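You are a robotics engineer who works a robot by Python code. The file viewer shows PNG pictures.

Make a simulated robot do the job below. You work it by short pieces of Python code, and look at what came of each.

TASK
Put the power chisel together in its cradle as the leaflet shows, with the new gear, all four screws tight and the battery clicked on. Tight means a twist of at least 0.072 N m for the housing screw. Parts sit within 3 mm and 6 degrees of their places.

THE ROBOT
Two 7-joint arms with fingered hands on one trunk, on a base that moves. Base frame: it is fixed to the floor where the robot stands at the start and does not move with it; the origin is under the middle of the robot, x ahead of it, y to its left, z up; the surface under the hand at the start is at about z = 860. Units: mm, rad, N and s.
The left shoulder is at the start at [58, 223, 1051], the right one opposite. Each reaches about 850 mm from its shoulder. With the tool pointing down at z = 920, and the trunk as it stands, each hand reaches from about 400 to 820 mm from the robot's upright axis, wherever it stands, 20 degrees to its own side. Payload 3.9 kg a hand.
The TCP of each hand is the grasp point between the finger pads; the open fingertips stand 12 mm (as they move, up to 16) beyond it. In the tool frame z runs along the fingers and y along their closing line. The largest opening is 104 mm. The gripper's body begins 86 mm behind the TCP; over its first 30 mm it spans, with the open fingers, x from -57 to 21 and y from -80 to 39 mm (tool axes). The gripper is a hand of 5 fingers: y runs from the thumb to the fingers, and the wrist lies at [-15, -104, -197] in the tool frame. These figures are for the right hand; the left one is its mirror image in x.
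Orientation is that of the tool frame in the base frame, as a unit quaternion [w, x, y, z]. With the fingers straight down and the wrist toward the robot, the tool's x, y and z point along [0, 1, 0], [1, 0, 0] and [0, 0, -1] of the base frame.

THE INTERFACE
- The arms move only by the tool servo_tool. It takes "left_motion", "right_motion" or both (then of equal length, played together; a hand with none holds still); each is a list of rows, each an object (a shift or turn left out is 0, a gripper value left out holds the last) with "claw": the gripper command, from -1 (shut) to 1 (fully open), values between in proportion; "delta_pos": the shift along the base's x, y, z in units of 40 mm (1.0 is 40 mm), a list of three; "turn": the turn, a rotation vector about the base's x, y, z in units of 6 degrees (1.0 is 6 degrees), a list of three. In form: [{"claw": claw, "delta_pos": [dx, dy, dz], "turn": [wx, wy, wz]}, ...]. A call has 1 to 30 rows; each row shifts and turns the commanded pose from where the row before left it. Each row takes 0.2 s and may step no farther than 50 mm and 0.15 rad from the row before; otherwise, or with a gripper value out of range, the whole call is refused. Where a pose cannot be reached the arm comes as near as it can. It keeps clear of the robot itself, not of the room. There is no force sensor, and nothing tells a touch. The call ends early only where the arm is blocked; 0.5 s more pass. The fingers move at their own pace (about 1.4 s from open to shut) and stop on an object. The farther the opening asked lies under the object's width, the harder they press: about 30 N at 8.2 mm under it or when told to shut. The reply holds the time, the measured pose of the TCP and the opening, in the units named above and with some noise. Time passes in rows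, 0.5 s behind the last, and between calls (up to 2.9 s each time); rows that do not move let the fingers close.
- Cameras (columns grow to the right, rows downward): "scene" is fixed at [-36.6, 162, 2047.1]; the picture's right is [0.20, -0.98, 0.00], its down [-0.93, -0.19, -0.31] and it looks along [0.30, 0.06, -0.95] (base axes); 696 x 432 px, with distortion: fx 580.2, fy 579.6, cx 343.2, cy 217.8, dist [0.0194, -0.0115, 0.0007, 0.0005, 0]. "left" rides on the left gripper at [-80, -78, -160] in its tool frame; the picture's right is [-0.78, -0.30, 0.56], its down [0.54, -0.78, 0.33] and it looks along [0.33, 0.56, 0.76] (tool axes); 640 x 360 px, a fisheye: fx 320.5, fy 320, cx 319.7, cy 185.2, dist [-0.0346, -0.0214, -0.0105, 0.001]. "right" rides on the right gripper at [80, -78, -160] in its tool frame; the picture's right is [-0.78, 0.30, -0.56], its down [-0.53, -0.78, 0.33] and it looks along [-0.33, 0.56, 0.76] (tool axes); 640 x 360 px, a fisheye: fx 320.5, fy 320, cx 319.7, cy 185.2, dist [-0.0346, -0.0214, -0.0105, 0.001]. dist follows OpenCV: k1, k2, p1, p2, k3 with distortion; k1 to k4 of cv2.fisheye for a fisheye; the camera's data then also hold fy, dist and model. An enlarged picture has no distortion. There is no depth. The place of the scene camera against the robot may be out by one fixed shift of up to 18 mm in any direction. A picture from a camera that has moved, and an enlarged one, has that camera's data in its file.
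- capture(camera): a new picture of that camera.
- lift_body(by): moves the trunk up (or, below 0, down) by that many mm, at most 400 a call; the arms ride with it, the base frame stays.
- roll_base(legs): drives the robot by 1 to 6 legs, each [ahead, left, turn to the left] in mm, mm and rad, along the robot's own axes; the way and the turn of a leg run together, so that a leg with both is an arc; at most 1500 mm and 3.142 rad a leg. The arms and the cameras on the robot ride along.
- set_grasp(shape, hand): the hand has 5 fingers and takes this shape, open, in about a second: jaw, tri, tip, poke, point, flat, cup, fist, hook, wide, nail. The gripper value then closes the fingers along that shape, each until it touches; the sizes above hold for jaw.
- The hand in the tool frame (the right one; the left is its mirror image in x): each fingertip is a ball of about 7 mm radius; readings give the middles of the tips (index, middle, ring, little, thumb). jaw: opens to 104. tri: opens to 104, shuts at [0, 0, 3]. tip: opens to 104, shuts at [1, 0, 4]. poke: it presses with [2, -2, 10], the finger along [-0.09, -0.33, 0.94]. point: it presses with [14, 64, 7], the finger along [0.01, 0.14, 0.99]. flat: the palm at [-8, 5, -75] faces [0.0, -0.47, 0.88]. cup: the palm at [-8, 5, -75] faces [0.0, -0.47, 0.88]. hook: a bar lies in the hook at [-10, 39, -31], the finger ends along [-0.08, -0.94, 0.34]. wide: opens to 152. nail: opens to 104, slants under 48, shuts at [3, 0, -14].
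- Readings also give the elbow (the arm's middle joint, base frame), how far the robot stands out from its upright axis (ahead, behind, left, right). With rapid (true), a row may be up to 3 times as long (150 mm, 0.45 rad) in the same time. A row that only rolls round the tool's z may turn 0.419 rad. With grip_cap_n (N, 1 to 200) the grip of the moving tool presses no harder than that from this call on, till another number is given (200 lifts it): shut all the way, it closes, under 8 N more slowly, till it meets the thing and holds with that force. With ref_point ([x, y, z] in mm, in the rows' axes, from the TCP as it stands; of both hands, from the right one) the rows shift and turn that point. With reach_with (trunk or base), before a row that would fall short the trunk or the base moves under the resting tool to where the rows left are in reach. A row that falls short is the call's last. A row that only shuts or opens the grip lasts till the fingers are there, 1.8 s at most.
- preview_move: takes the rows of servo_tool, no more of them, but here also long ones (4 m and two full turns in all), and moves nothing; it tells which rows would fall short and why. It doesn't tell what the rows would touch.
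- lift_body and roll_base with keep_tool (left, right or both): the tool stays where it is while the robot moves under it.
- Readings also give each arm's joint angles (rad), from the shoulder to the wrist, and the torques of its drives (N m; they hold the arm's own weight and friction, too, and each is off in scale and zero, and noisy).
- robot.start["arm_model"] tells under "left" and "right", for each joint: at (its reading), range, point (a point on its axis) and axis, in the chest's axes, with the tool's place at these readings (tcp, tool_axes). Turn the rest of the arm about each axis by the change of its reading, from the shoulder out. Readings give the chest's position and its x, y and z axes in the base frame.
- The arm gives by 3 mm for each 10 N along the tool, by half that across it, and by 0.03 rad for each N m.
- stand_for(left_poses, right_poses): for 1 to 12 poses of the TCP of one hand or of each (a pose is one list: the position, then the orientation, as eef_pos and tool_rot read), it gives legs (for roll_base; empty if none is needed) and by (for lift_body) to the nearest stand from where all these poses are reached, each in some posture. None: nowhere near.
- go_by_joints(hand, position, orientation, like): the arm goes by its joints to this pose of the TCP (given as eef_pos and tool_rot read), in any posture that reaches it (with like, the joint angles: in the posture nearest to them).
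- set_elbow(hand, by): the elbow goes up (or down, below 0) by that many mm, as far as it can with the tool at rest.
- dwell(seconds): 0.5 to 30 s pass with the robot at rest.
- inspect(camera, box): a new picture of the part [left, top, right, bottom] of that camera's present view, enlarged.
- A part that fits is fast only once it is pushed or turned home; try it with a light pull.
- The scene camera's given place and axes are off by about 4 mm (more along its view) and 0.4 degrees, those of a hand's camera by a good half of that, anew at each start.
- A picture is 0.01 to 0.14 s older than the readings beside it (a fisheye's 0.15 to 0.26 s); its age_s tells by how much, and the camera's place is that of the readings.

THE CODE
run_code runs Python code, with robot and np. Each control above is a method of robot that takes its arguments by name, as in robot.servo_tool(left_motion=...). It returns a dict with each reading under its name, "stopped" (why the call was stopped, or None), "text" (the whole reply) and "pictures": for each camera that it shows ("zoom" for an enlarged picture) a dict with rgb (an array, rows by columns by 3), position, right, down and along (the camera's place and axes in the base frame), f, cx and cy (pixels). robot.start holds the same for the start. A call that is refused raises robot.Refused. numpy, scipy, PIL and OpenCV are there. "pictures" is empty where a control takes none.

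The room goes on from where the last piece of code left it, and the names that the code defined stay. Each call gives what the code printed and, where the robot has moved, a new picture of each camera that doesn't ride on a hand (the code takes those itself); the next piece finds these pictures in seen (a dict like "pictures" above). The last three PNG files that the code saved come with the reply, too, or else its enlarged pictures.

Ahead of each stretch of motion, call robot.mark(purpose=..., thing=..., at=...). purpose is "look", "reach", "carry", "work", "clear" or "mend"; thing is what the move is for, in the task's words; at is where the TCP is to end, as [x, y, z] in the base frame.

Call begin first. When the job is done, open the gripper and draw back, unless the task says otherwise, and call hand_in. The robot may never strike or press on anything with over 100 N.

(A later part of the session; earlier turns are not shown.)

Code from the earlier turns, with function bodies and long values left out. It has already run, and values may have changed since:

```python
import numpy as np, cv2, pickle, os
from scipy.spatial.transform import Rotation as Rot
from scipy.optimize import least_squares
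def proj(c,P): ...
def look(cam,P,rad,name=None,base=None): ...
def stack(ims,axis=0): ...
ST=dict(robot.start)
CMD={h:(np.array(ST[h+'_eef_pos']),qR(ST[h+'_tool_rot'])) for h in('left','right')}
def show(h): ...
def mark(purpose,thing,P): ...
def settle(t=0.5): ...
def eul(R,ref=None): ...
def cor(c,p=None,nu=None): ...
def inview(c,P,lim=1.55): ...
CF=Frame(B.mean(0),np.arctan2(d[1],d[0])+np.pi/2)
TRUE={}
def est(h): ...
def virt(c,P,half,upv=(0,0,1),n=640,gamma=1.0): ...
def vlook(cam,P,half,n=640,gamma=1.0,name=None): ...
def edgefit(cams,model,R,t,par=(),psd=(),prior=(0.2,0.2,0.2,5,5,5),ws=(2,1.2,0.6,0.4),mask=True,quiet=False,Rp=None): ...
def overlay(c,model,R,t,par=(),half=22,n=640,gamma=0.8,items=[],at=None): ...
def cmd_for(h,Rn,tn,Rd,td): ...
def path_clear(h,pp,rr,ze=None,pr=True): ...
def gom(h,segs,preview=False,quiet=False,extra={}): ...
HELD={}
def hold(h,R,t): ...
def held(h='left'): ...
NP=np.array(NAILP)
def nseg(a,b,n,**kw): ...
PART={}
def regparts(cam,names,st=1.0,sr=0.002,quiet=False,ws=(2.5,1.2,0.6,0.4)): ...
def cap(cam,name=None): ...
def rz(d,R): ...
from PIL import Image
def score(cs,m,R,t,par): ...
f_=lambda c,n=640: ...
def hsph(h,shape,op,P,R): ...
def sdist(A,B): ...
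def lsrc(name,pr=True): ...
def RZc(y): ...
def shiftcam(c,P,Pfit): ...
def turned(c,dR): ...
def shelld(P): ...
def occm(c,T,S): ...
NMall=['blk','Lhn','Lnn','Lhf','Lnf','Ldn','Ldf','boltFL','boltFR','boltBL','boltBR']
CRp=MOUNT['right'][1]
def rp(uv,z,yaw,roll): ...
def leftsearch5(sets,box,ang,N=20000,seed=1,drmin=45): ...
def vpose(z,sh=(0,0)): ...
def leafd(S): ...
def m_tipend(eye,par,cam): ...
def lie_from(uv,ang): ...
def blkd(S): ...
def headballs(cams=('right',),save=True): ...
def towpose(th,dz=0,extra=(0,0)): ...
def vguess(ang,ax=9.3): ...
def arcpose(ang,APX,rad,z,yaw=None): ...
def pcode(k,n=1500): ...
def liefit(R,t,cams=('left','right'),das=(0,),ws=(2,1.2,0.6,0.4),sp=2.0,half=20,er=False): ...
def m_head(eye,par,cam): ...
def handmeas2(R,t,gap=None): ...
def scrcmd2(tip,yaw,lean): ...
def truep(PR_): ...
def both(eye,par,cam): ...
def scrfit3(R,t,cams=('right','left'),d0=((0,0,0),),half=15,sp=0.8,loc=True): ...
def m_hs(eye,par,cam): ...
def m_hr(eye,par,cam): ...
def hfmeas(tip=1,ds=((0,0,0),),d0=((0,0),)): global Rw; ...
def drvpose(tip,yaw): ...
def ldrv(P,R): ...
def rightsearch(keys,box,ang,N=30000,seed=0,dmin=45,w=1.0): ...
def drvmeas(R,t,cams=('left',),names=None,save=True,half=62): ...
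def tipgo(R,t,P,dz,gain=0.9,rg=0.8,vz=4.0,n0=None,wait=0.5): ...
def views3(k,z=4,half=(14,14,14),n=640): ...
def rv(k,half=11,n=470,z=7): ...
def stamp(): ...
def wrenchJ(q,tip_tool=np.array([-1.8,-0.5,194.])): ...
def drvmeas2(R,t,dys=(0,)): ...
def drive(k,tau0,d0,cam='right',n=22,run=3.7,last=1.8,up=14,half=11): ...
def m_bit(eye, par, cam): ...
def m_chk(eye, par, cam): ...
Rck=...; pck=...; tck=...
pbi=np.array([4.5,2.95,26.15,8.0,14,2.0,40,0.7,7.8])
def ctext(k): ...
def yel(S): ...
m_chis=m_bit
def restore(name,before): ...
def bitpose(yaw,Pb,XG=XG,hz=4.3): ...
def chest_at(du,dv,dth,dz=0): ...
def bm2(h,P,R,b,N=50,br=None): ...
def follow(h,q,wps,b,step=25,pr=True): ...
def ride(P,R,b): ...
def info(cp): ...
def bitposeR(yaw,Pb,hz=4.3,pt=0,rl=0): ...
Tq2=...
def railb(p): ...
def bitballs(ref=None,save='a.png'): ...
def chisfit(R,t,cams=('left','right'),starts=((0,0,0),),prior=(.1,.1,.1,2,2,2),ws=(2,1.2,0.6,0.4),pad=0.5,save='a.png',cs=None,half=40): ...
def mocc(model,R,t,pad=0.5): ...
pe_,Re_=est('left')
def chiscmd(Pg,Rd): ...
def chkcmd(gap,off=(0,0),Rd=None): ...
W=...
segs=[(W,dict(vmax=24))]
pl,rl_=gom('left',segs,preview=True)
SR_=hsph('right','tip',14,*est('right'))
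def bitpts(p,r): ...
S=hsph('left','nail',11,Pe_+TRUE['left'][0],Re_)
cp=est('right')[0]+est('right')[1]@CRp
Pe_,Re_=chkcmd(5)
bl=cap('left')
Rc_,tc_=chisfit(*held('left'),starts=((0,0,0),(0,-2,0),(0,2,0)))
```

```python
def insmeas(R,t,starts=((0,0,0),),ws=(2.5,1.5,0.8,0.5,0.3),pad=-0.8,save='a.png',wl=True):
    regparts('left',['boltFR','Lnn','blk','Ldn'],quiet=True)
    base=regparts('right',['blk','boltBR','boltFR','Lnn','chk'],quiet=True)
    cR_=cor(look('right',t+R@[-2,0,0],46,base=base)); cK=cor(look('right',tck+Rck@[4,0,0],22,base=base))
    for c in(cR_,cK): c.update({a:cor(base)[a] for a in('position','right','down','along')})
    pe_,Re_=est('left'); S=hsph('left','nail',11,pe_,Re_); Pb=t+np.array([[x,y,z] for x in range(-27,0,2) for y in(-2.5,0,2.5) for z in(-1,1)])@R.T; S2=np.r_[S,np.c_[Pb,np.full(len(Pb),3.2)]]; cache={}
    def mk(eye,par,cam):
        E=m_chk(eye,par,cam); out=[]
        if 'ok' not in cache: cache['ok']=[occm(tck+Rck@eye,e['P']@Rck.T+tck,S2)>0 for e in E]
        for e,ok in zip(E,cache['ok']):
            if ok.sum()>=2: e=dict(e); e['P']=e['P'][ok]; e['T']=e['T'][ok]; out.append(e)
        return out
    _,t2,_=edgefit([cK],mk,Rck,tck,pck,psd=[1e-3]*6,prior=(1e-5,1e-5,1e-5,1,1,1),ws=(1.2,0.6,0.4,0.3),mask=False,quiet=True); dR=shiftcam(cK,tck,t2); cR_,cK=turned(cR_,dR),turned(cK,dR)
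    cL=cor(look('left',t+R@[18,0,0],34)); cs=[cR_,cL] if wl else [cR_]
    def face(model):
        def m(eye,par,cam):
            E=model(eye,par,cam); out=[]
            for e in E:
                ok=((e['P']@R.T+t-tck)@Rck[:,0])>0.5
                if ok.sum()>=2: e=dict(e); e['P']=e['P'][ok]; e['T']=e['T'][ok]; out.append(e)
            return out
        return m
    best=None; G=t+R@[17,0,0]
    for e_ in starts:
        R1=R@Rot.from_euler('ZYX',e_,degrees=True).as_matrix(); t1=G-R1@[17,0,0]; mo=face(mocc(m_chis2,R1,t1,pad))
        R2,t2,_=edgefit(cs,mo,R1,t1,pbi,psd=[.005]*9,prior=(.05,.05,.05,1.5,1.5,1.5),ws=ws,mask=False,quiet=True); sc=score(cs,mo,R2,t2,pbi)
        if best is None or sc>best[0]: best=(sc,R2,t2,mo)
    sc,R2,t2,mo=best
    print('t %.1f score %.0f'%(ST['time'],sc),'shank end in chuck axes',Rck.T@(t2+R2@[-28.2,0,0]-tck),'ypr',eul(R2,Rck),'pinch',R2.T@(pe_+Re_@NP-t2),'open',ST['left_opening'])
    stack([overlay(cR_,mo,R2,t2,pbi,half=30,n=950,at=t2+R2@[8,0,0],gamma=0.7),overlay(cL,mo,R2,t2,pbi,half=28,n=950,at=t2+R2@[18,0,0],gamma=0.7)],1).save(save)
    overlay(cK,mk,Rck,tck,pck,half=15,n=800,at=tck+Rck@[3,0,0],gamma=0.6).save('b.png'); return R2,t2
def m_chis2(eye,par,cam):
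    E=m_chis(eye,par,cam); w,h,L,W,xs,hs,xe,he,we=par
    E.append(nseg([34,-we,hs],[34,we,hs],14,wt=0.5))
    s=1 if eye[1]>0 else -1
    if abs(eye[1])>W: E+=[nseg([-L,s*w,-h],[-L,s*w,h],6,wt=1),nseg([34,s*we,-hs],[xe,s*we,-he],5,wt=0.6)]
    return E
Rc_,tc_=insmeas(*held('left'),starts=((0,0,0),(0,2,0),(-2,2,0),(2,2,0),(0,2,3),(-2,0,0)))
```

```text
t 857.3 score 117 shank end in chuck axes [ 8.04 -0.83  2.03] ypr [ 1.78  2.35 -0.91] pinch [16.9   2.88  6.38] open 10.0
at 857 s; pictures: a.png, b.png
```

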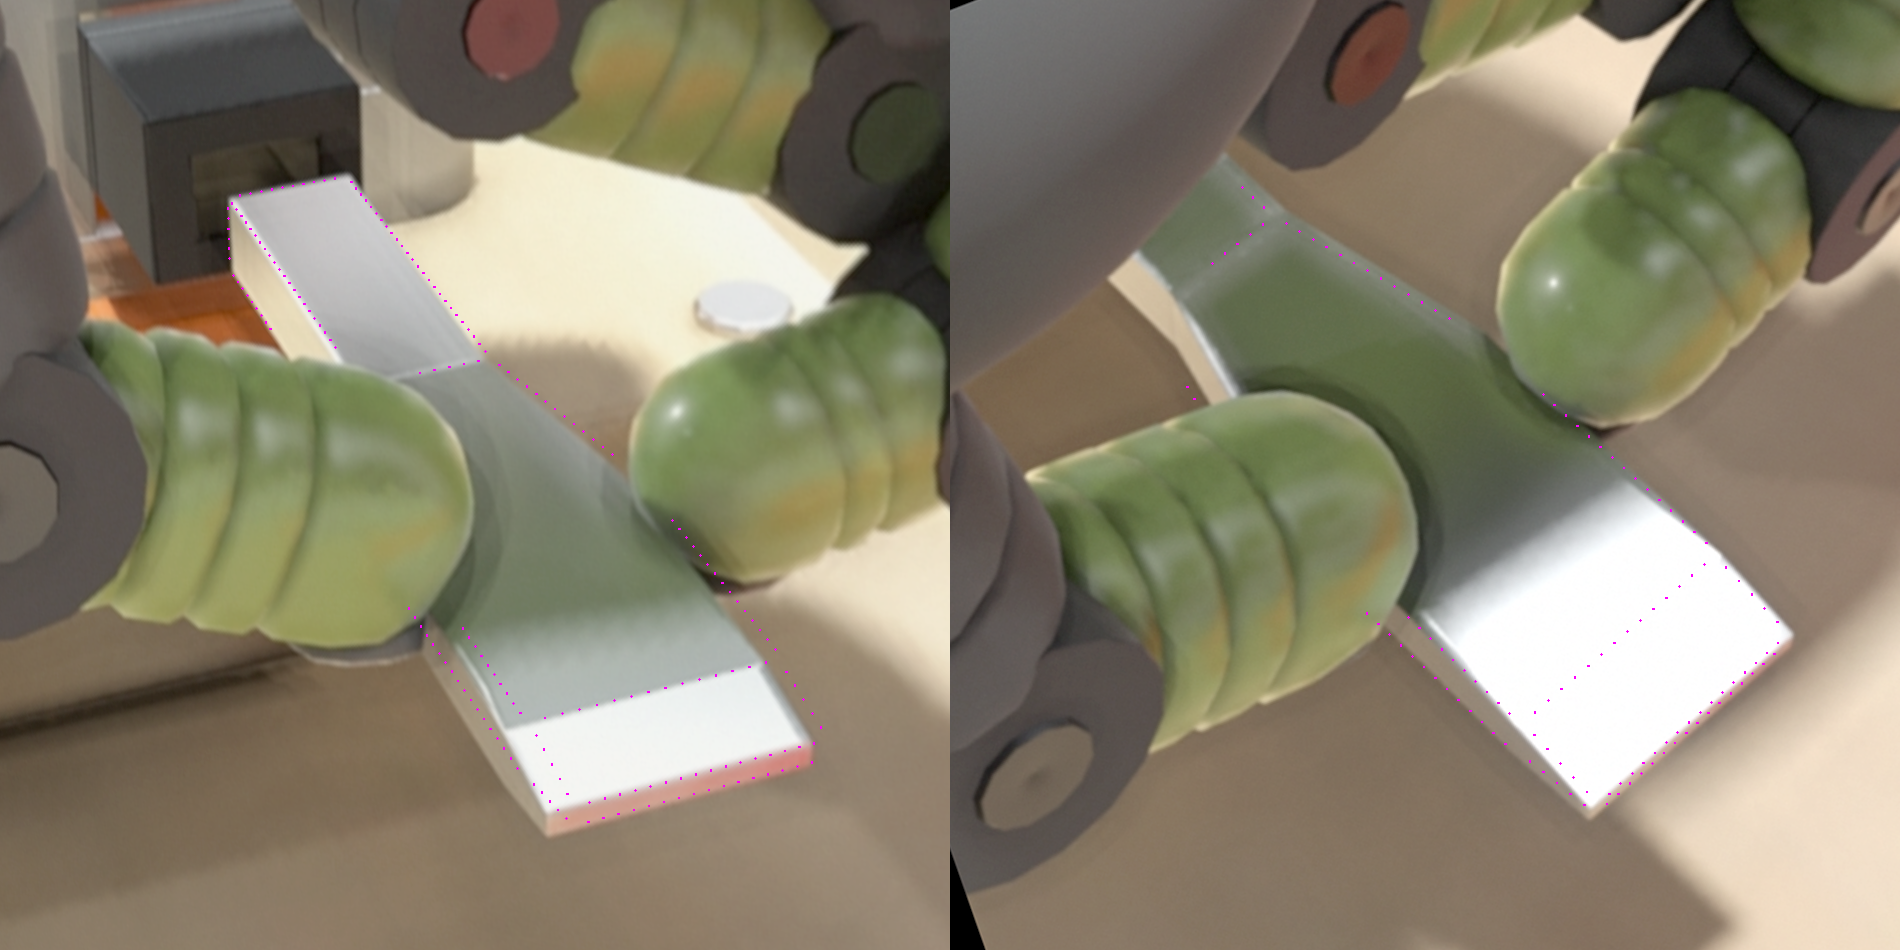

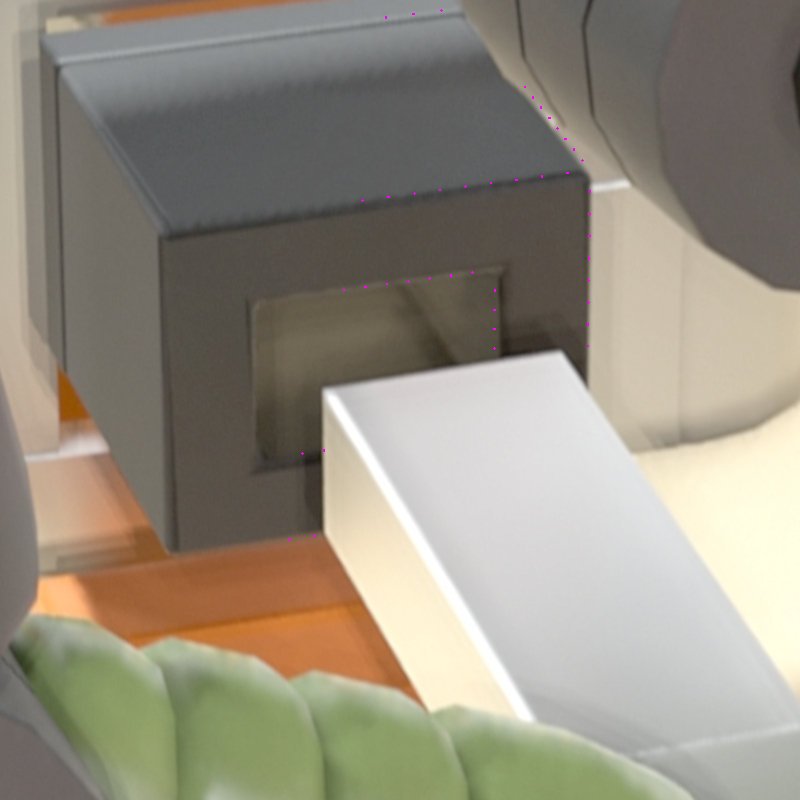

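```python
def inscams(R,t):
    regparts('left',['boltFR','Lnn','blk','Ldn'],quiet=True)
    base=regparts('right',['blk','boltBR','boltFR','Lnn','chk'],quiet=True)
    cR_=cor(look('right',t+R@[-2,0,0],46,base=base)); cK=cor(look('right',tck+Rck@[4,0,0],22,base=base))
    for c in(cR_,cK): c.update({a:cor(base)[a] for a in('position','right','down','along')})
    pe_,Re_=est('left'); S=hsph('left','nail',11,pe_,Re_).copy(); S[:,3]-=4; Pb=t+np.array([[x,y,z] for x in range(-26,0,2) for y in(-2.5,0,2.5) for z in(-1,1)])@R.T; Pb=Pb[(Pb-tck)@Rck[:,0]>2]; S2=np.r_[S,np.c_[Pb,np.full(len(Pb),3.0)]]; cache={}
    def mk(eye,par,cam):
        E=m_chk(eye,par,cam); out=[]
        if 'ok' not in cache: cache['ok']=[occm(tck+Rck@eye,e['P']@Rck.T+tck,S2)>0 for e in E]
        for e,ok in zip(E,cache['ok']):
            if ok.sum()>=2: e=dict(e); e['P']=e['P'][ok]; e['T']=e['T'][ok]; out.append(e)
        return out
    _,t2,_=edgefit([cK],mk,Rck,tck,pck,psd=[1e-3]*6,prior=(1e-5,1e-5,1e-5,1,1,1),ws=(1.2,0.6,0.4,0.3),mask=False,quiet=True); dR=shiftcam(cK,tck,t2)
    return turned(cR_,dR),turned(cK,dR),cor(look('left',t+R@[18,0,0],34)),mk
cR_,cK,cL,mk=inscams(Rc_,tc_)
vR=virt(cR_,tc_+Rc_@[8,0,0],30,n=950,gamma=0.7); vL=virt(cL,tc_+Rc_@[18,0,0],28,n=950,gamma=0.7)
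L_,w_,h_=26.15,4.5,2.95
ptsR=[((-L_,-w_,h_),(230,199)),((-L_,w_,h_),(351,174)),((-L_,-w_,-h_),(231,270)),((0,w_,h_),(480,359)),((34,-8,2),(505,730)),((34,8,2),(761,661)),((40,-7.8,.75),(548,812)),((40,-7.8,-.75),(549,836)),((40,7.8,.75),(811,743)),((40,7.8,-.75),(811,765))]
def pnp(obs,R,t,sp=3):
    def un(x): return R@Rot.from_rotvec(x[:3]).as_matrix(),t+x[3:]
    def f(x):
        R1,t1=un(x); return np.r_[np.concatenate([(proj(v,np.array([p for p,_ in o])@R1.T+t1)-np.array([q for _,q in o])).ravel()/1.5 for v,o in obs]),x[:3]/0.1,x[3:]/sp]
    s=least_squares(f,np.zeros(6)); print('res',(s.fun[:-6]*1.5).round(0)); return un(s.x)
R3,t3=pnp([(vR,ptsR)],Rc_,tc_)
print(Rck.T@(t3+R3@[-28.2,0,0]-tck),eul(R3,Rck))
stack([overlay(cR_,m_chis2,R3,t3,pbi,half=30,n=950,at=tc_+Rc_@[8,0,0],gamma=0.7),overlay(cL,m_chis2,R3,t3,pbi,half=28,n=950,at=tc_+Rc_@[18,0,0],gamma=0.7)],1).save('a.png')
overlay(cK,mk,Rck,tck,pck,half=15,n=800,at=tck+Rck@[3,0,0],gamma=0.6).save('b.png')
```

```text
res [-2. -1. -3.  1.  1.  0.  4. -1. -2. -0.  5.  1.  1.  2. -0. -1. -2.  0. -3. -1.]
[ 8.69 -0.82  2.4 ] [0.37 2.2  0.98]
at 857 s; pictures: a.png, b.png
```

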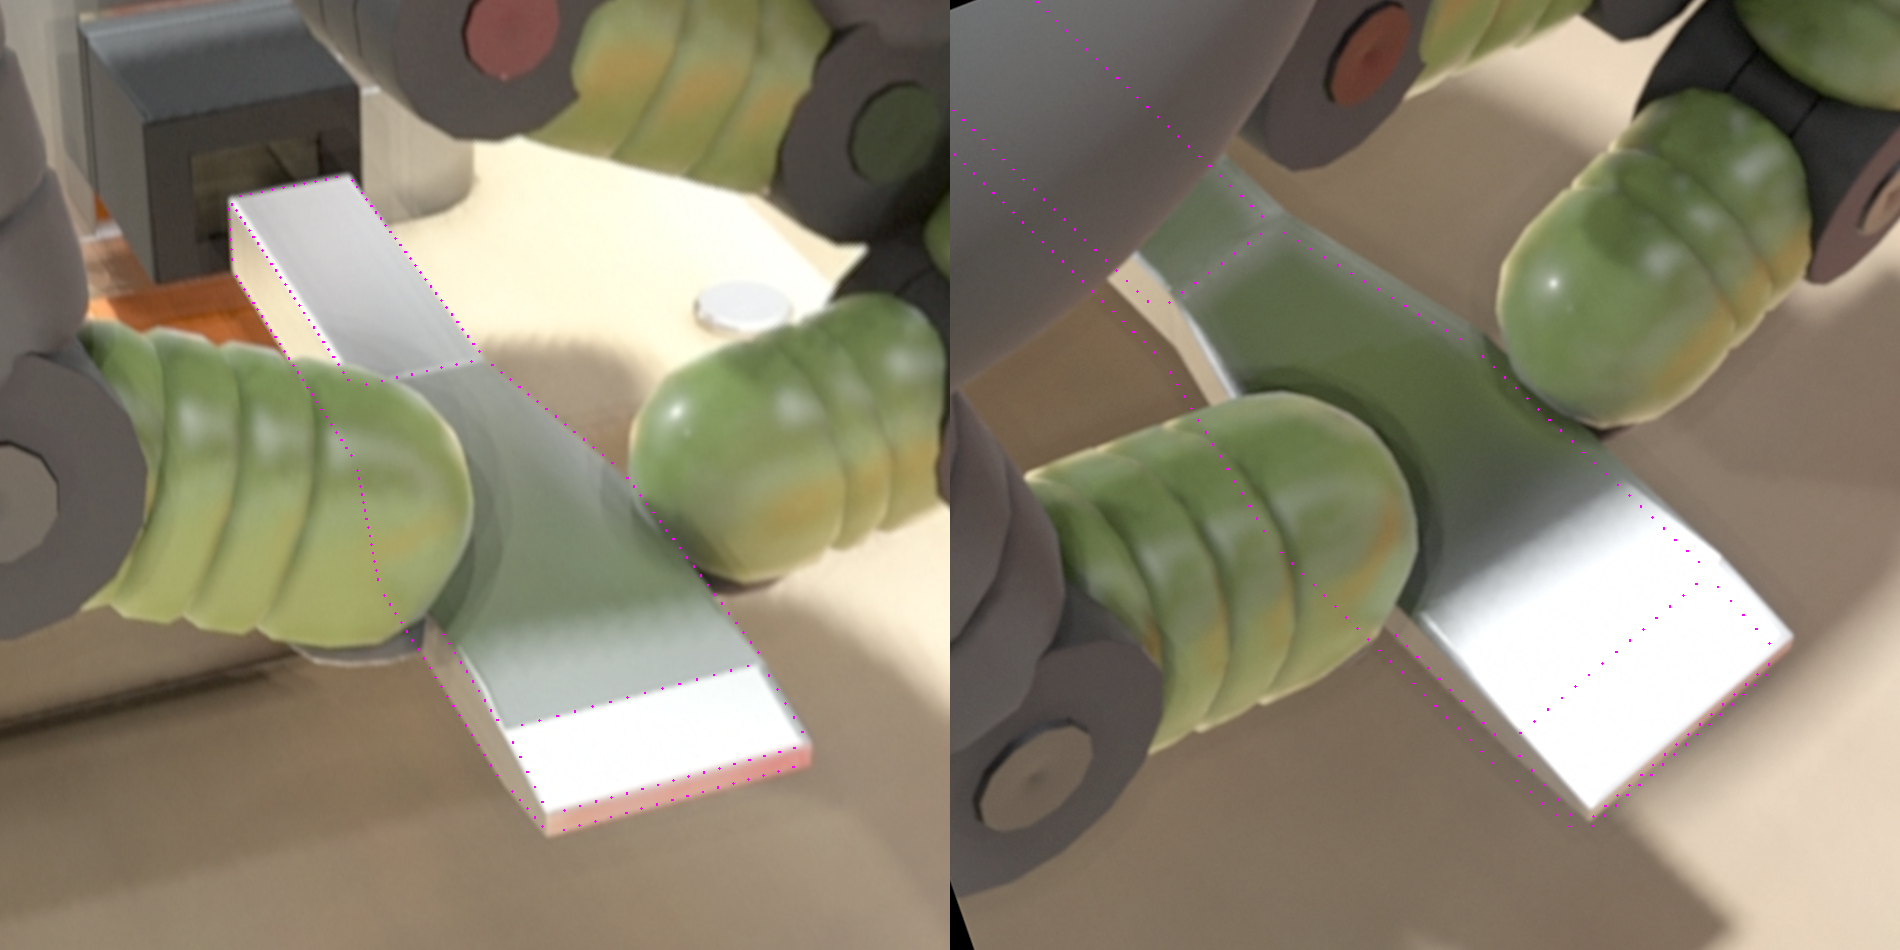

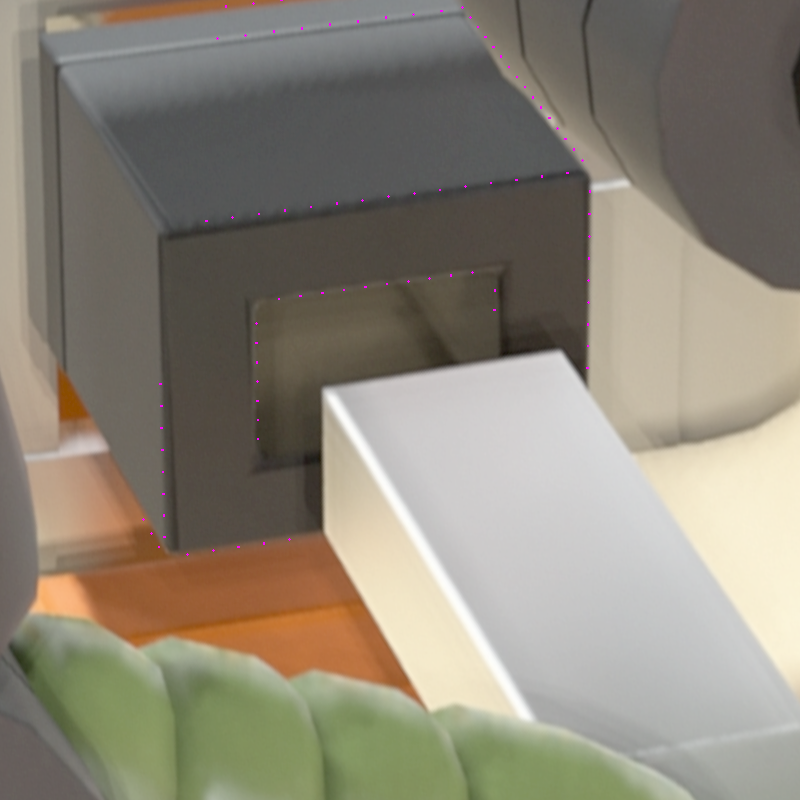

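```python
bl=cap('left'); br=cap('right')
stack([f_(bl,540),f_(br,540)],1).save('a.png')
_=lsrc('showreg')
stack([Image.fromarray(vlook('left',CF.w(p),h_,n=640)['rgb']) for p,h_ in(([165,-40,885],30),([170,50,880],35),([280,30,875],60))],1).save('b.png')
```

```text
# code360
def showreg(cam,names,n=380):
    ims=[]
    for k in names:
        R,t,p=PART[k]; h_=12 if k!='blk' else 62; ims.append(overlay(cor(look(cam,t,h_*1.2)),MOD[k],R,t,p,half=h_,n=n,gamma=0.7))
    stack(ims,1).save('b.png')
at 857 s; pictures: a.png, b.png
```

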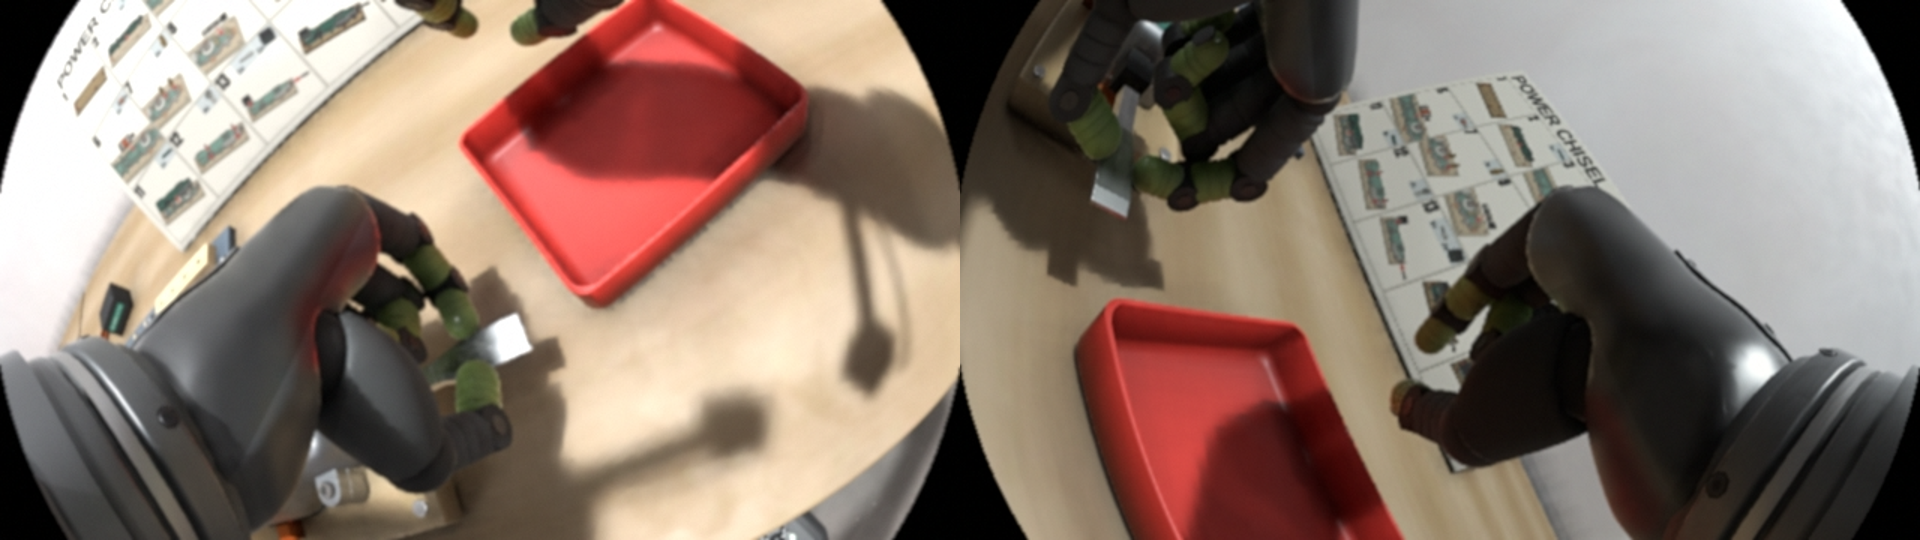

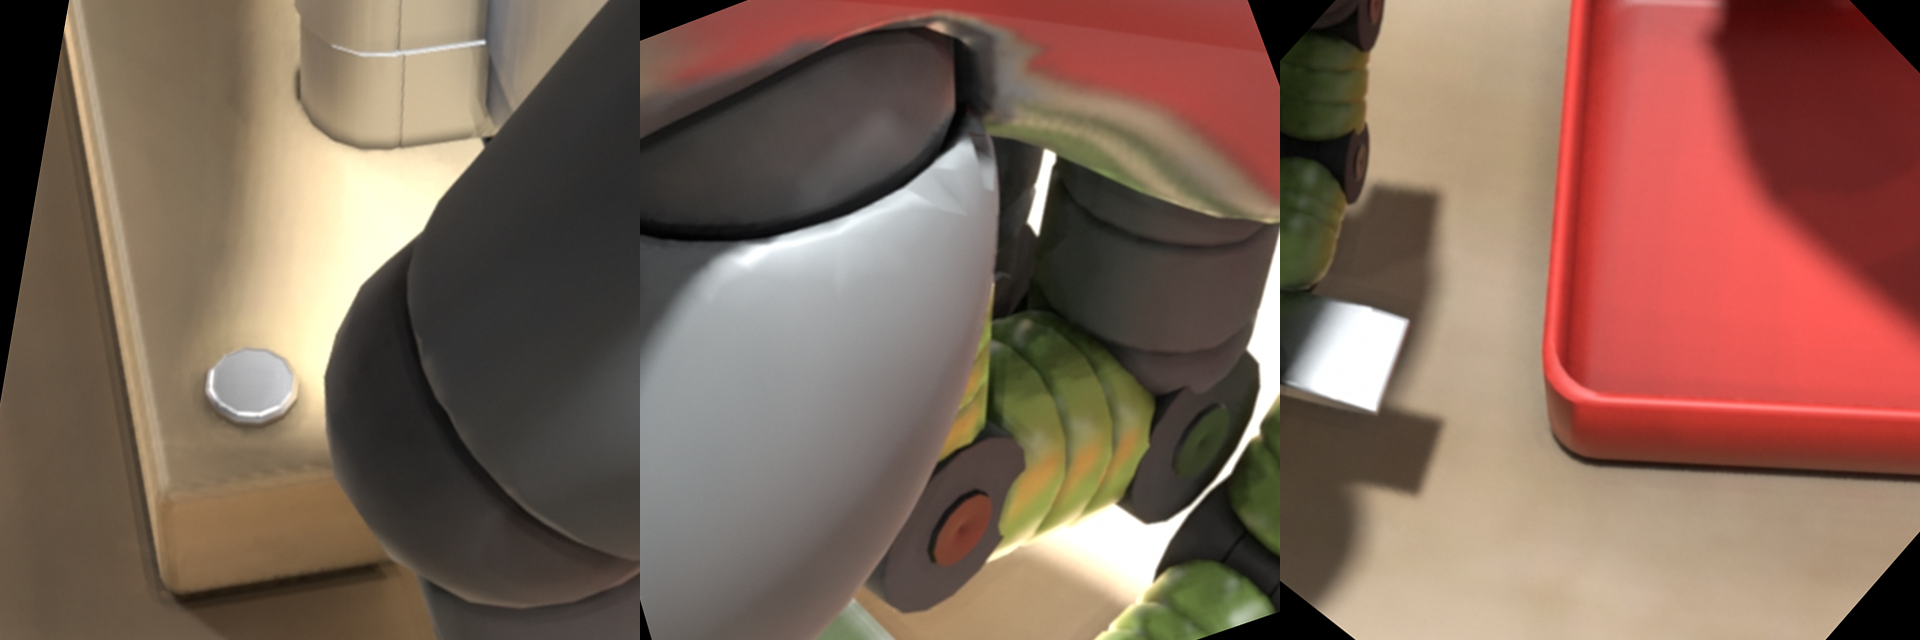

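```python
def sidefit(c,R,t,model,ws=(2,1.2,0.6,0.4)):
    _,t2,_=edgefit([c],model,R,t,pbi,psd=[.005]*9,prior=(1e-5,1e-5,1e-5,1.5,1.5,1.5),ws=ws,mask=False,quiet=True); l=(t+R@[30,0,0]-c['position']); l/=np.linalg.norm(l); d=t2-t; d-=l*(d@l)
    a_=R[:,0]-l*(l@R[:,0]); a_/=np.linalg.norm(a_); n_=np.cross(a_,l); return d,a_,n_
mo=mocc(m_chis2,R3,t3,-0.8)
R4,t4,_=edgefit([cR_],mo,R3,t3,pbi,psd=[.005]*9,prior=(.03,.03,.03,2,2,2),ws=(0.6,0.4,0.3),mask=False)
print(Rck.T@(t4+R4@[-28.2,0,0]-tck),eul(R4,Rck))
lR=(t4+R4@[20,0,0]-cR_['position']); lR/=np.linalg.norm(lR)
for names in(['boltFR','Lnn','blk'],['boltFR','blk'],['boltFR'],['boltFR','Lnn'],['boltFR','blk','bat']):
    regparts('left',names); cL=cor(look('left',t4+R4@[18,0,0],34)); d,a_,n_=sidefit(cL,R4,t4,mocc(m_chis2,R4,t4,-0.8))
    print('    along %.2f across %.2f -> depth %.2f (across from depth %.2f)'%(d@a_,d@n_,(d@a_)/(lR@a_),lR@n_))
```

```text
fit [214.05  -1.28 905.8 ] ypr [-0.2   2.48  1.16] par [ 4.5   2.95 26.15  8.   14.    2.   40.    0.7   7.8 ] sd [0.57 0.23 0.13] [0.6  0.24 0.39 0.   0.   0.   0.   0.   0.   0.   0.   0.  ] inliers ['156/197']
[ 7.98 -0.71  2.13] [0.49 2.51 0.97]
  left true [230.29   0.88 897.07] yaw 1.81 true-cmd [-0.19 -1.77 -0.86] boltFR 44/50 Lnn 82/123 blk 221/260
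    along 0.21 across 1.18 -> depth -0.42 (across from depth 0.09)
  left true [230.35   0.83 897.17] yaw 1.81 true-cmd [-0.12 -1.82 -0.76] boltFR 46/50 blk 222/259
    along 0.22 across 1.18 -> depth -0.44 (across from depth 0.09)
  left true [230.25   0.75 896.72] yaw 1.78 true-cmd [-0.23 -1.89 -1.21] boltFR 42/50
    along 0.28 across 0.96 -> depth -0.54 (across from depth 0.08)
  left true [230.28   0.76 896.6 ] yaw 1.75 true-cmd [-0.19 -1.89 -1.33] boltFR 44/50 Lnn 82/121
    along 0.36 across 0.92 -> depth -0.72 (across from depth 0.08)
  left true [229.4    0.83 895.22] yaw 1.75 true-cmd [-1.07 -1.81 -2.71] boltFR 47/50 blk 130/258 bat 160/379
    along -0.03 across 0.45 -> depth 0.05 (across from depth 0.08)
at 857 s; pictures: 7647_zoom.png, 7648_zoom.png, 7650_zoom.png
```

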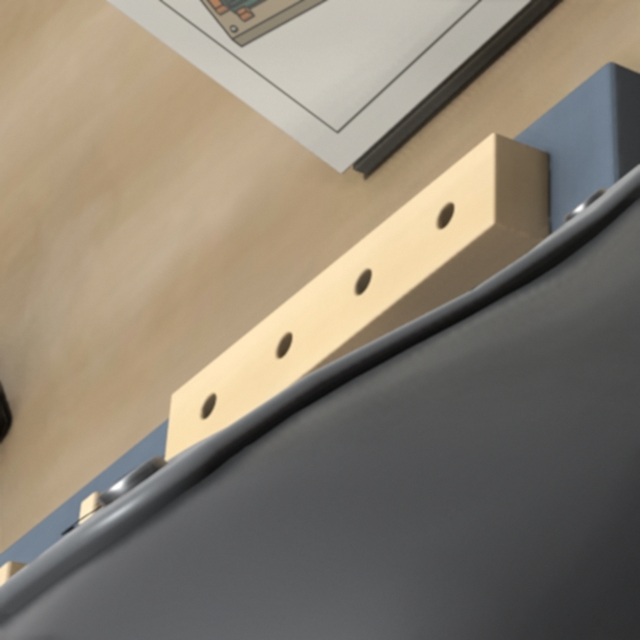

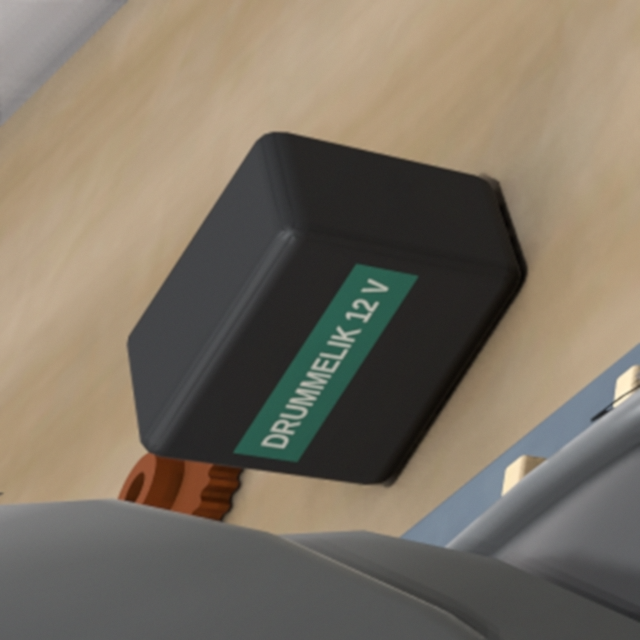

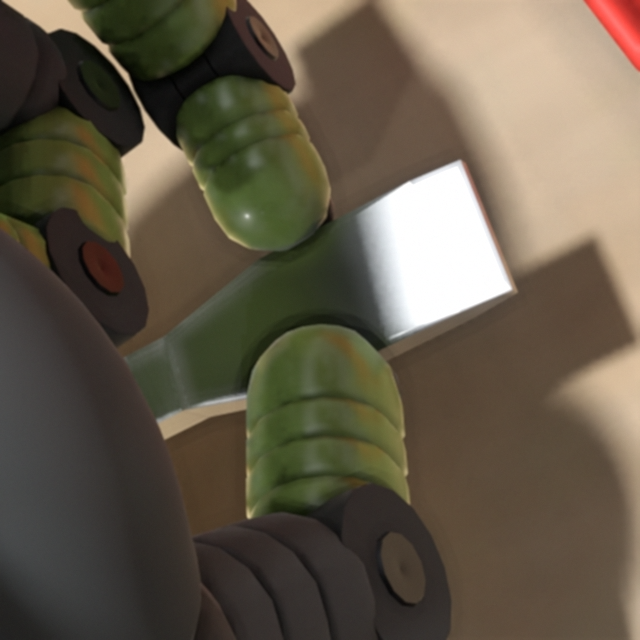

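```python
regparts('left',['boltFR','blk'],quiet=True)
def insgo(R,t,gap,gain=0.9,rg=0.9,n=3,off=(0,0),ease=True):
    hold('left',R,t); e=Rck.T@(t+R@[-28.2,0,0]-tck); Rd=Rot.from_rotvec(rg*Rot.from_matrix(Rck@R.T).as_rotvec()).as_matrix()@R
    P,Rr=chkcmd(gap,((1-gain)*e[1]+off[0],(1-gain)*e[2]+off[1]),Rd); gom('left',[([(P,Rr)],dict(n=n,ease=ease))],quiet=True); return P
def insmeas(R,t,ws=(1.5,0.8,0.5,0.3),starts=((0,0),(0.8,0),(-0.8,0),(0,0.8),(0,-0.8)),sd=2.0,usel=True):
    cR_,cK,cL,mk=inscams(R,t); best=None
    def face(model,R,t):
        def m(eye,par,cam):
            out=[]
            for e in model(eye,par,cam):
                ok=((e['P']@R.T+t-tck)@Rck[:,0])>0.7
                if ok.sum()>=2: e=dict(e); e['P']=e['P'][ok]; e['T']=e['T'][ok]; out.append(e)
            return out
        return m
    for s in starts:
        t1=t+s[0]*cR_['right']+s[1]*cR_['down']; mo=face(mocc(m_chis2,R,t1,-0.8),R,t1)
        R2,t2,_=edgefit([cR_],mo,R,t1,pbi,psd=[.005]*9,prior=(.03,.03,.03,sd,sd,sd),ws=ws,mask=False,quiet=True); sc=score([cR_],mo,R2,t2,pbi)
        if best is None or sc>best[0]: best=(sc,R2,t2,mo)
    sc,R2,t2,mo=best; l=t2+R2@[20,0,0]-cR_['position']; l/=np.linalg.norm(l)
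    regparts('left',['boltFR','blk'],quiet=True); cL=cor(look('left',t2+R2@[18,0,0],34)); d,a_,n_=sidefit(cL,R2,t2,mocc(m_chis2,R2,t2,-0.8)); dep=(d@a_)/(l@a_)
    print('t %.1f score %.0f'%(ST['time'],sc),'right only',Rck.T@(t2+R2@[-28.2,0,0]-tck),'ypr',eul(R2,Rck),'| left: depth %.2f across %.2f'%(dep,d@n_))
    if usel: t2=t2+0.6*np.clip(dep,-2,2)*l
    pe_,Re_=est('left'); print('    shank end',Rck.T@(t2+R2@[-28.2,0,0]-tck),'pinch',R2.T@(pe_+Re_@NP-t2),'open',ST['left_opening'],'tau',ST['left_joint torques'])
    stack([overlay(cR_,mo,R2,t2,pbi,half=30,n=950,at=t2+R2@[8,0,0],gamma=0.7),overlay(cK,mk,Rck,tck,pck,half=14,n=950,at=tck+Rck@[3,0,0],gamma=0.6)],1).save('a.png'); return R2,t2
t4b=t4-0.2*lR
mark('carry','bit',CMD['left'][0]+CF.R@[-5,0.7,0])
insgo(R4,t4b,3.2)
Rc_,tc_=insmeas(*held('left'))
```

```text
t 858.8 score 75 right only [ 2.86 -1.62 -0.43] ypr [1.56 0.39 1.51] | left: depth 0.38 across 0.11
    shank end [ 2.68 -1.55 -0.56] pinch [16.33  2.73  6.44] open 9.8 tau [14.76, 0.05, 5.22, 1.62, -0.7, -0.17, -0.09]
at 859 s; pictures: scene, a.png
```

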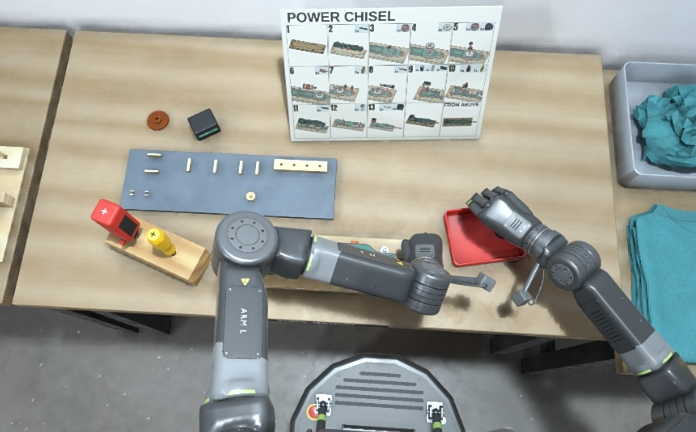

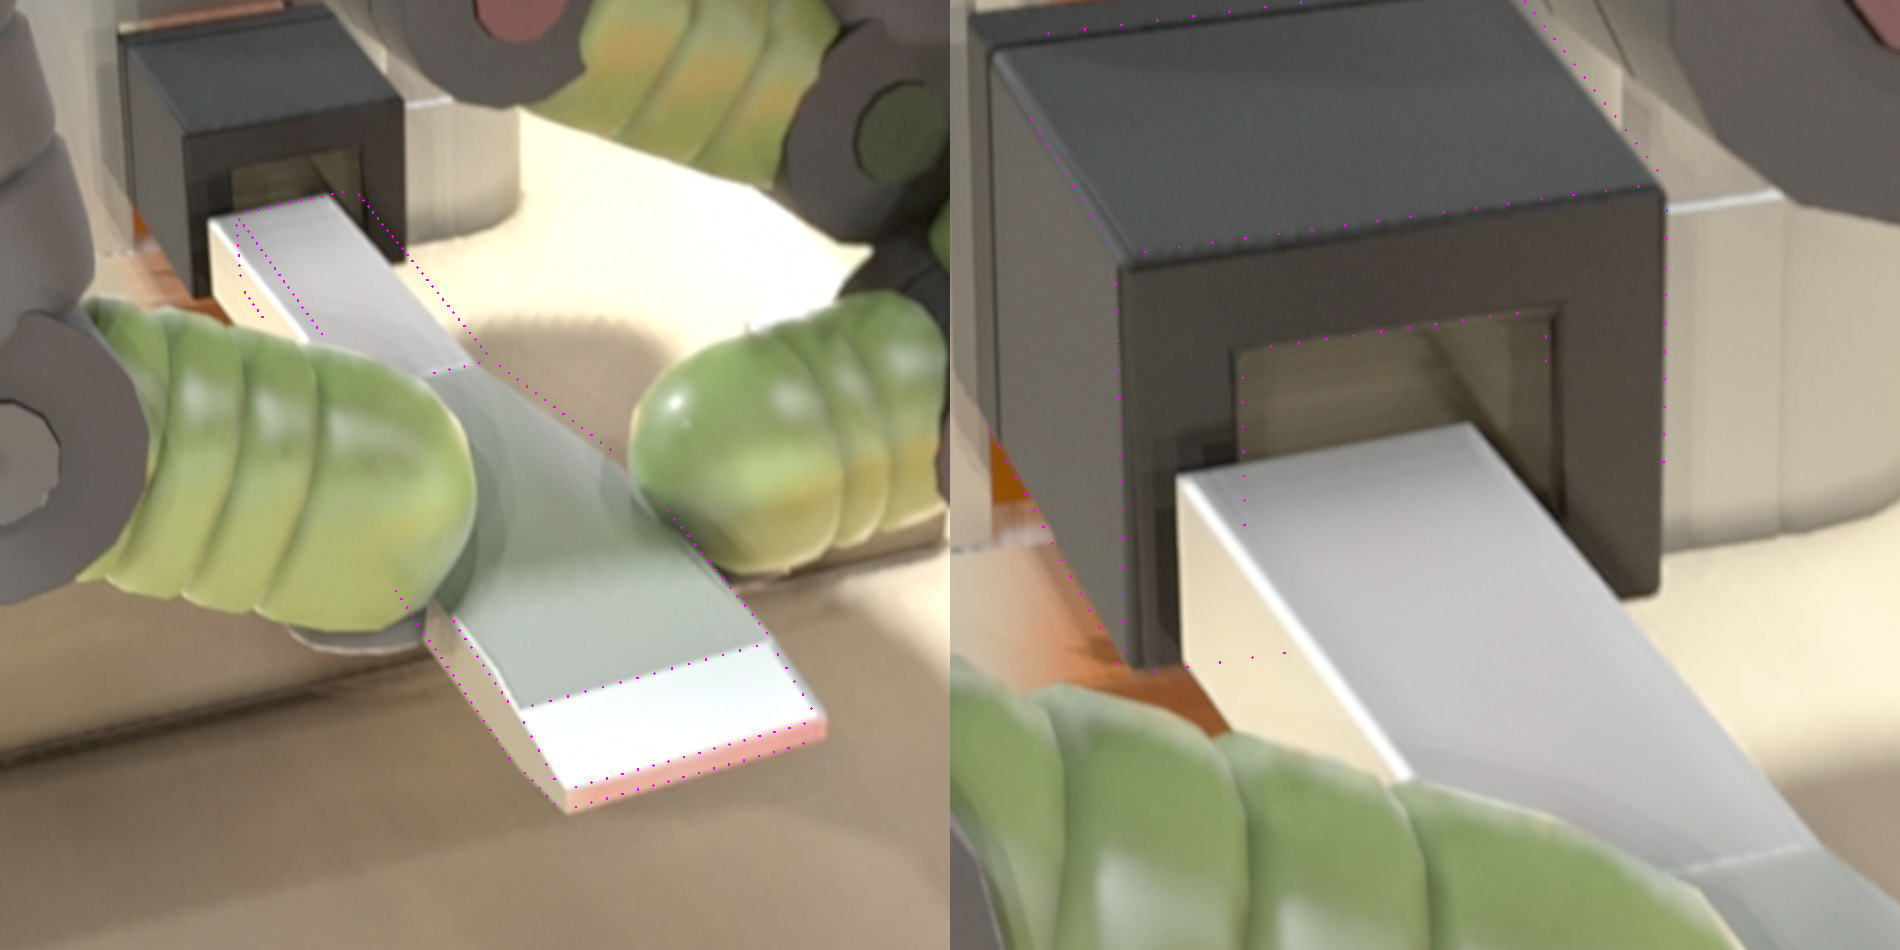

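```python
def insmeas(R,t,ws=(1.5,0.8,0.5,0.3),starts=((0,0,0),(0.8,0,0),(-0.8,0,0),(0,0.8,0),(0,-0.8,0),(0,0,2),(0,0,-2)),sd=2.0,usel=True):
    cR_,cK,cL,mk=inscams(R,t); best=None; R_in=R
    def face(model,R,t):
        def m(eye,par,cam):
            out=[]
            for e in model(eye,par,cam):
                ok=((e['P']@R.T+t-tck)@Rck[:,0])>0.7
                if ok.sum()>=2: e=dict(e); e['P']=e['P'][ok]; e['T']=e['T'][ok]; out.append(e)
            return out
        return m
    for s in starts:
        R1=rz(s[2],R_in); t1=t+R_in@[25,0,0]-R1@[25,0,0]+s[0]*cR_['right']+s[1]*cR_['down']; mo=face(mocc(m_chis2,R1,t1,-0.8),R1,t1)
        R2,t2,_=edgefit([cR_],mo,R1,t1,pbi,psd=[.005]*9,prior=(.04,.04,.04,sd,sd,sd),ws=ws,mask=False,quiet=True); sc=score([cR_],mo,R2,t2,pbi)
        if best is None or sc>best[0]: best=(sc,R2,t2,mo)
    sc,R2,t2,mo=best; l=t2+R2@[20,0,0]-cR_['position']; l/=np.linalg.norm(l)
    regparts('left',['boltFR','blk'],quiet=True); cL=cor(look('left',t2+R2@[18,0,0],34)); d,a_,n_=sidefit(cL,R2,t2,mocc(m_chis2,R2,t2,-0.8)); dep=(d@a_)/(l@a_)
    print('t %.1f score %.0f'%(ST['time'],sc),'right only',Rck.T@(t2+R2@[-28.2,0,0]-tck),'ypr',eul(R2,Rck),'| left: depth %.2f across %.2f'%(dep,d@n_))
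    im=stack([overlay(cR_,mo,R2,t2,pbi,half=30,n=950,at=t2+R2@[8,0,0],gamma=0.7),overlay(cK,mk,Rck,tck,pck,half=14,n=950,at=tck+Rck@[3,0,0],gamma=0.6)],1); im.save('a.png')
    overlay(cL,m_chis2,R2,t2+d,pbi,half=28,n=800,at=t2+R2@[18,0,0],gamma=0.8).save('b.png')
    if usel: t2=t2+0.6*np.clip(dep,-2,2)*l
    pe_,Re_=est('left'); print('    shank end',Rck.T@(t2+R2@[-28.2,0,0]-tck),'pinch',R2.T@(pe_+Re_@NP-t2),'in hand ypr',eul(Re_@np.diag([-1,1,-1.]),R2),'open',ST['left_opening'],'tau',ST['left_joint torques'],ST['left_fingertips'][0],ST['left_fingertips'][4])
    return R2,t2
Rc_,tc_=insmeas(Rc_,tc_,starts=((0,0,2),(0,0,3),(0,0,1)))
```

```text
t 858.8 score 111 right only [ 3.28 -3.88 -0.23] ypr [3.61 0.24 0.64] | left: depth 0.62 across 0.22
    shank end [ 2.99 -3.77 -0.44] pinch [16.3   3.28  6.29] in hand ypr [-1.02 -6.09 -6.52] open 9.8 tau [14.76, 0.05, 5.22, 1.62, -0.7, -0.17, -0.09] [-5.1, 11.1, -14.0] [-3.5, -14.7, -14.0]
at 859 s; pictures: a.png, b.png
```

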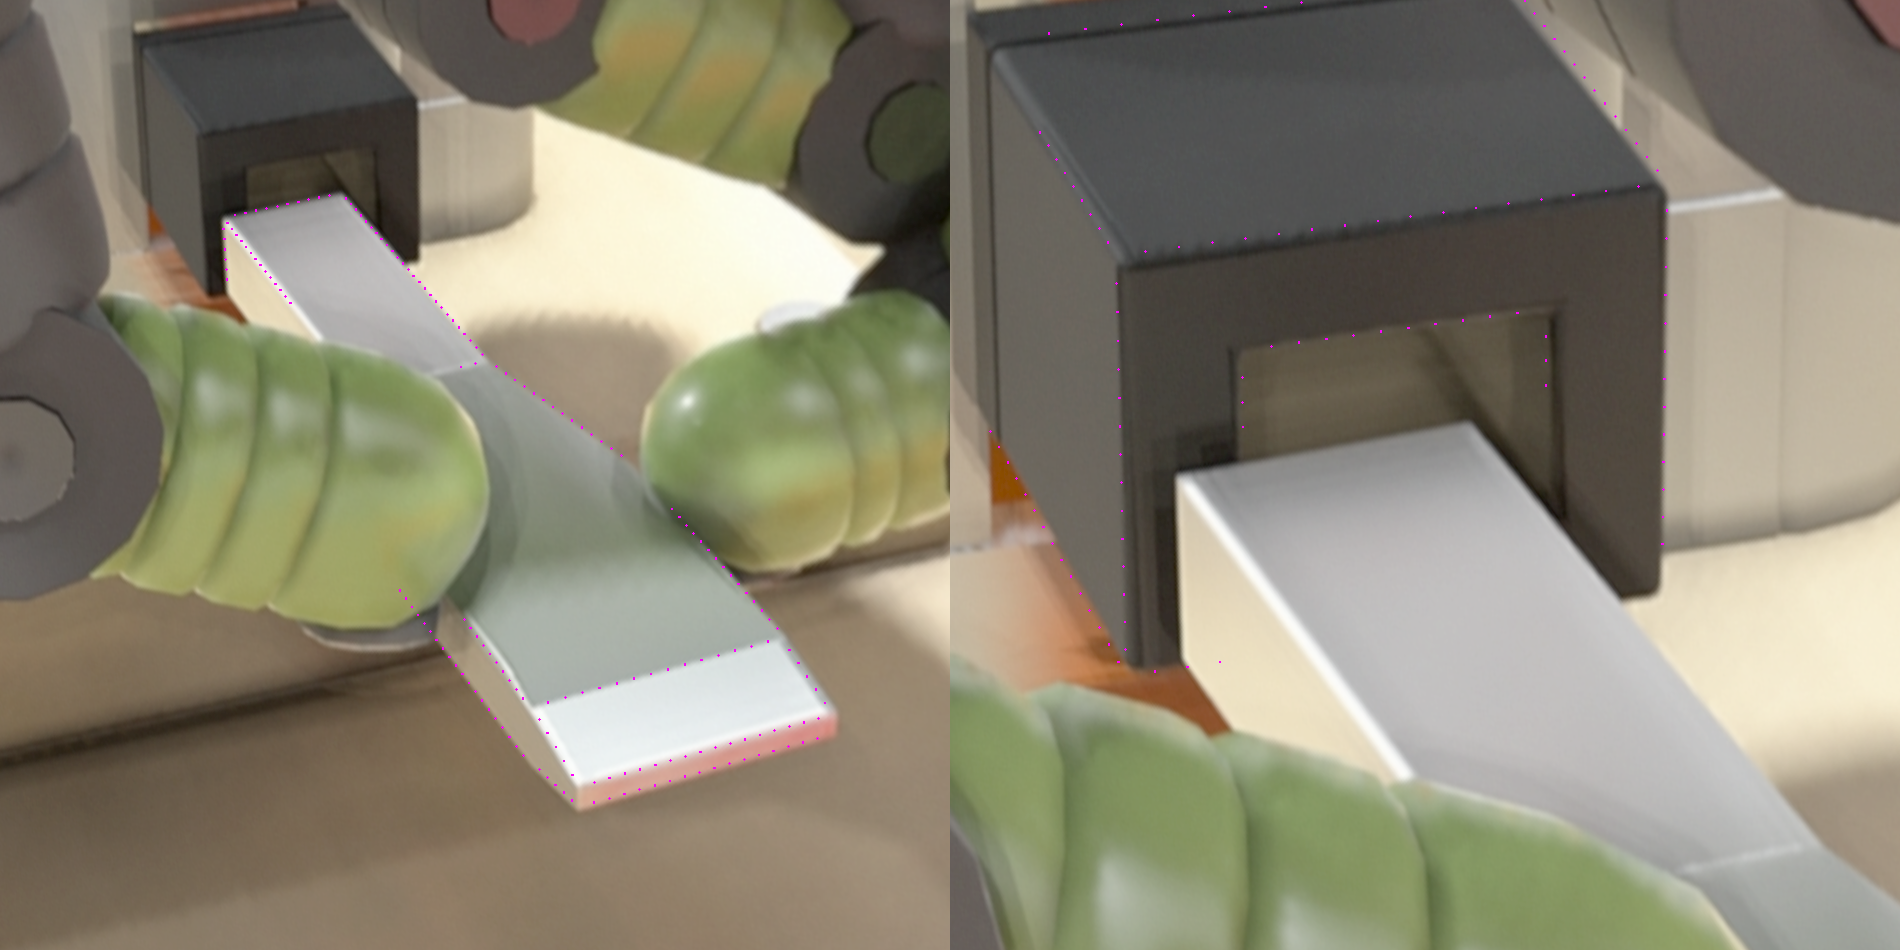

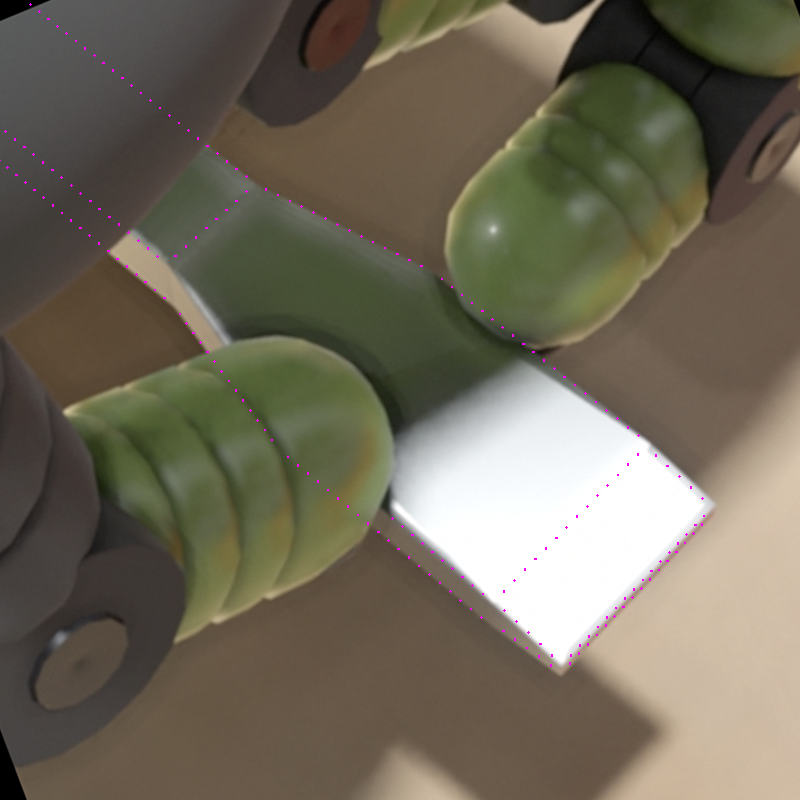

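```python
insgo(Rc_,tc_,2.6,gain=0.9,rg=0.85,n=4)
Rc_,tc_=insmeas(*held('left'))
```

```text
t 859.8 score 117 right only [ 2.39 -0.1   0.37] ypr [ 1.18 -0.34  0.79] | left: depth 1.19 across -0.38
    shank end [ 1.83  0.12 -0.03] pinch [16.25  2.62  6.06] in hand ypr [-0.91 -5.54 -6.72] open 9.8 tau [14.95, -0.23, 5.83, 1.35, -0.6, -0.17, -0.06] [-5.1, 11.1, -14.0] [-3.5, -14.7, -14.0]
at 860 s; pictures: scene, a.png, b.png
```

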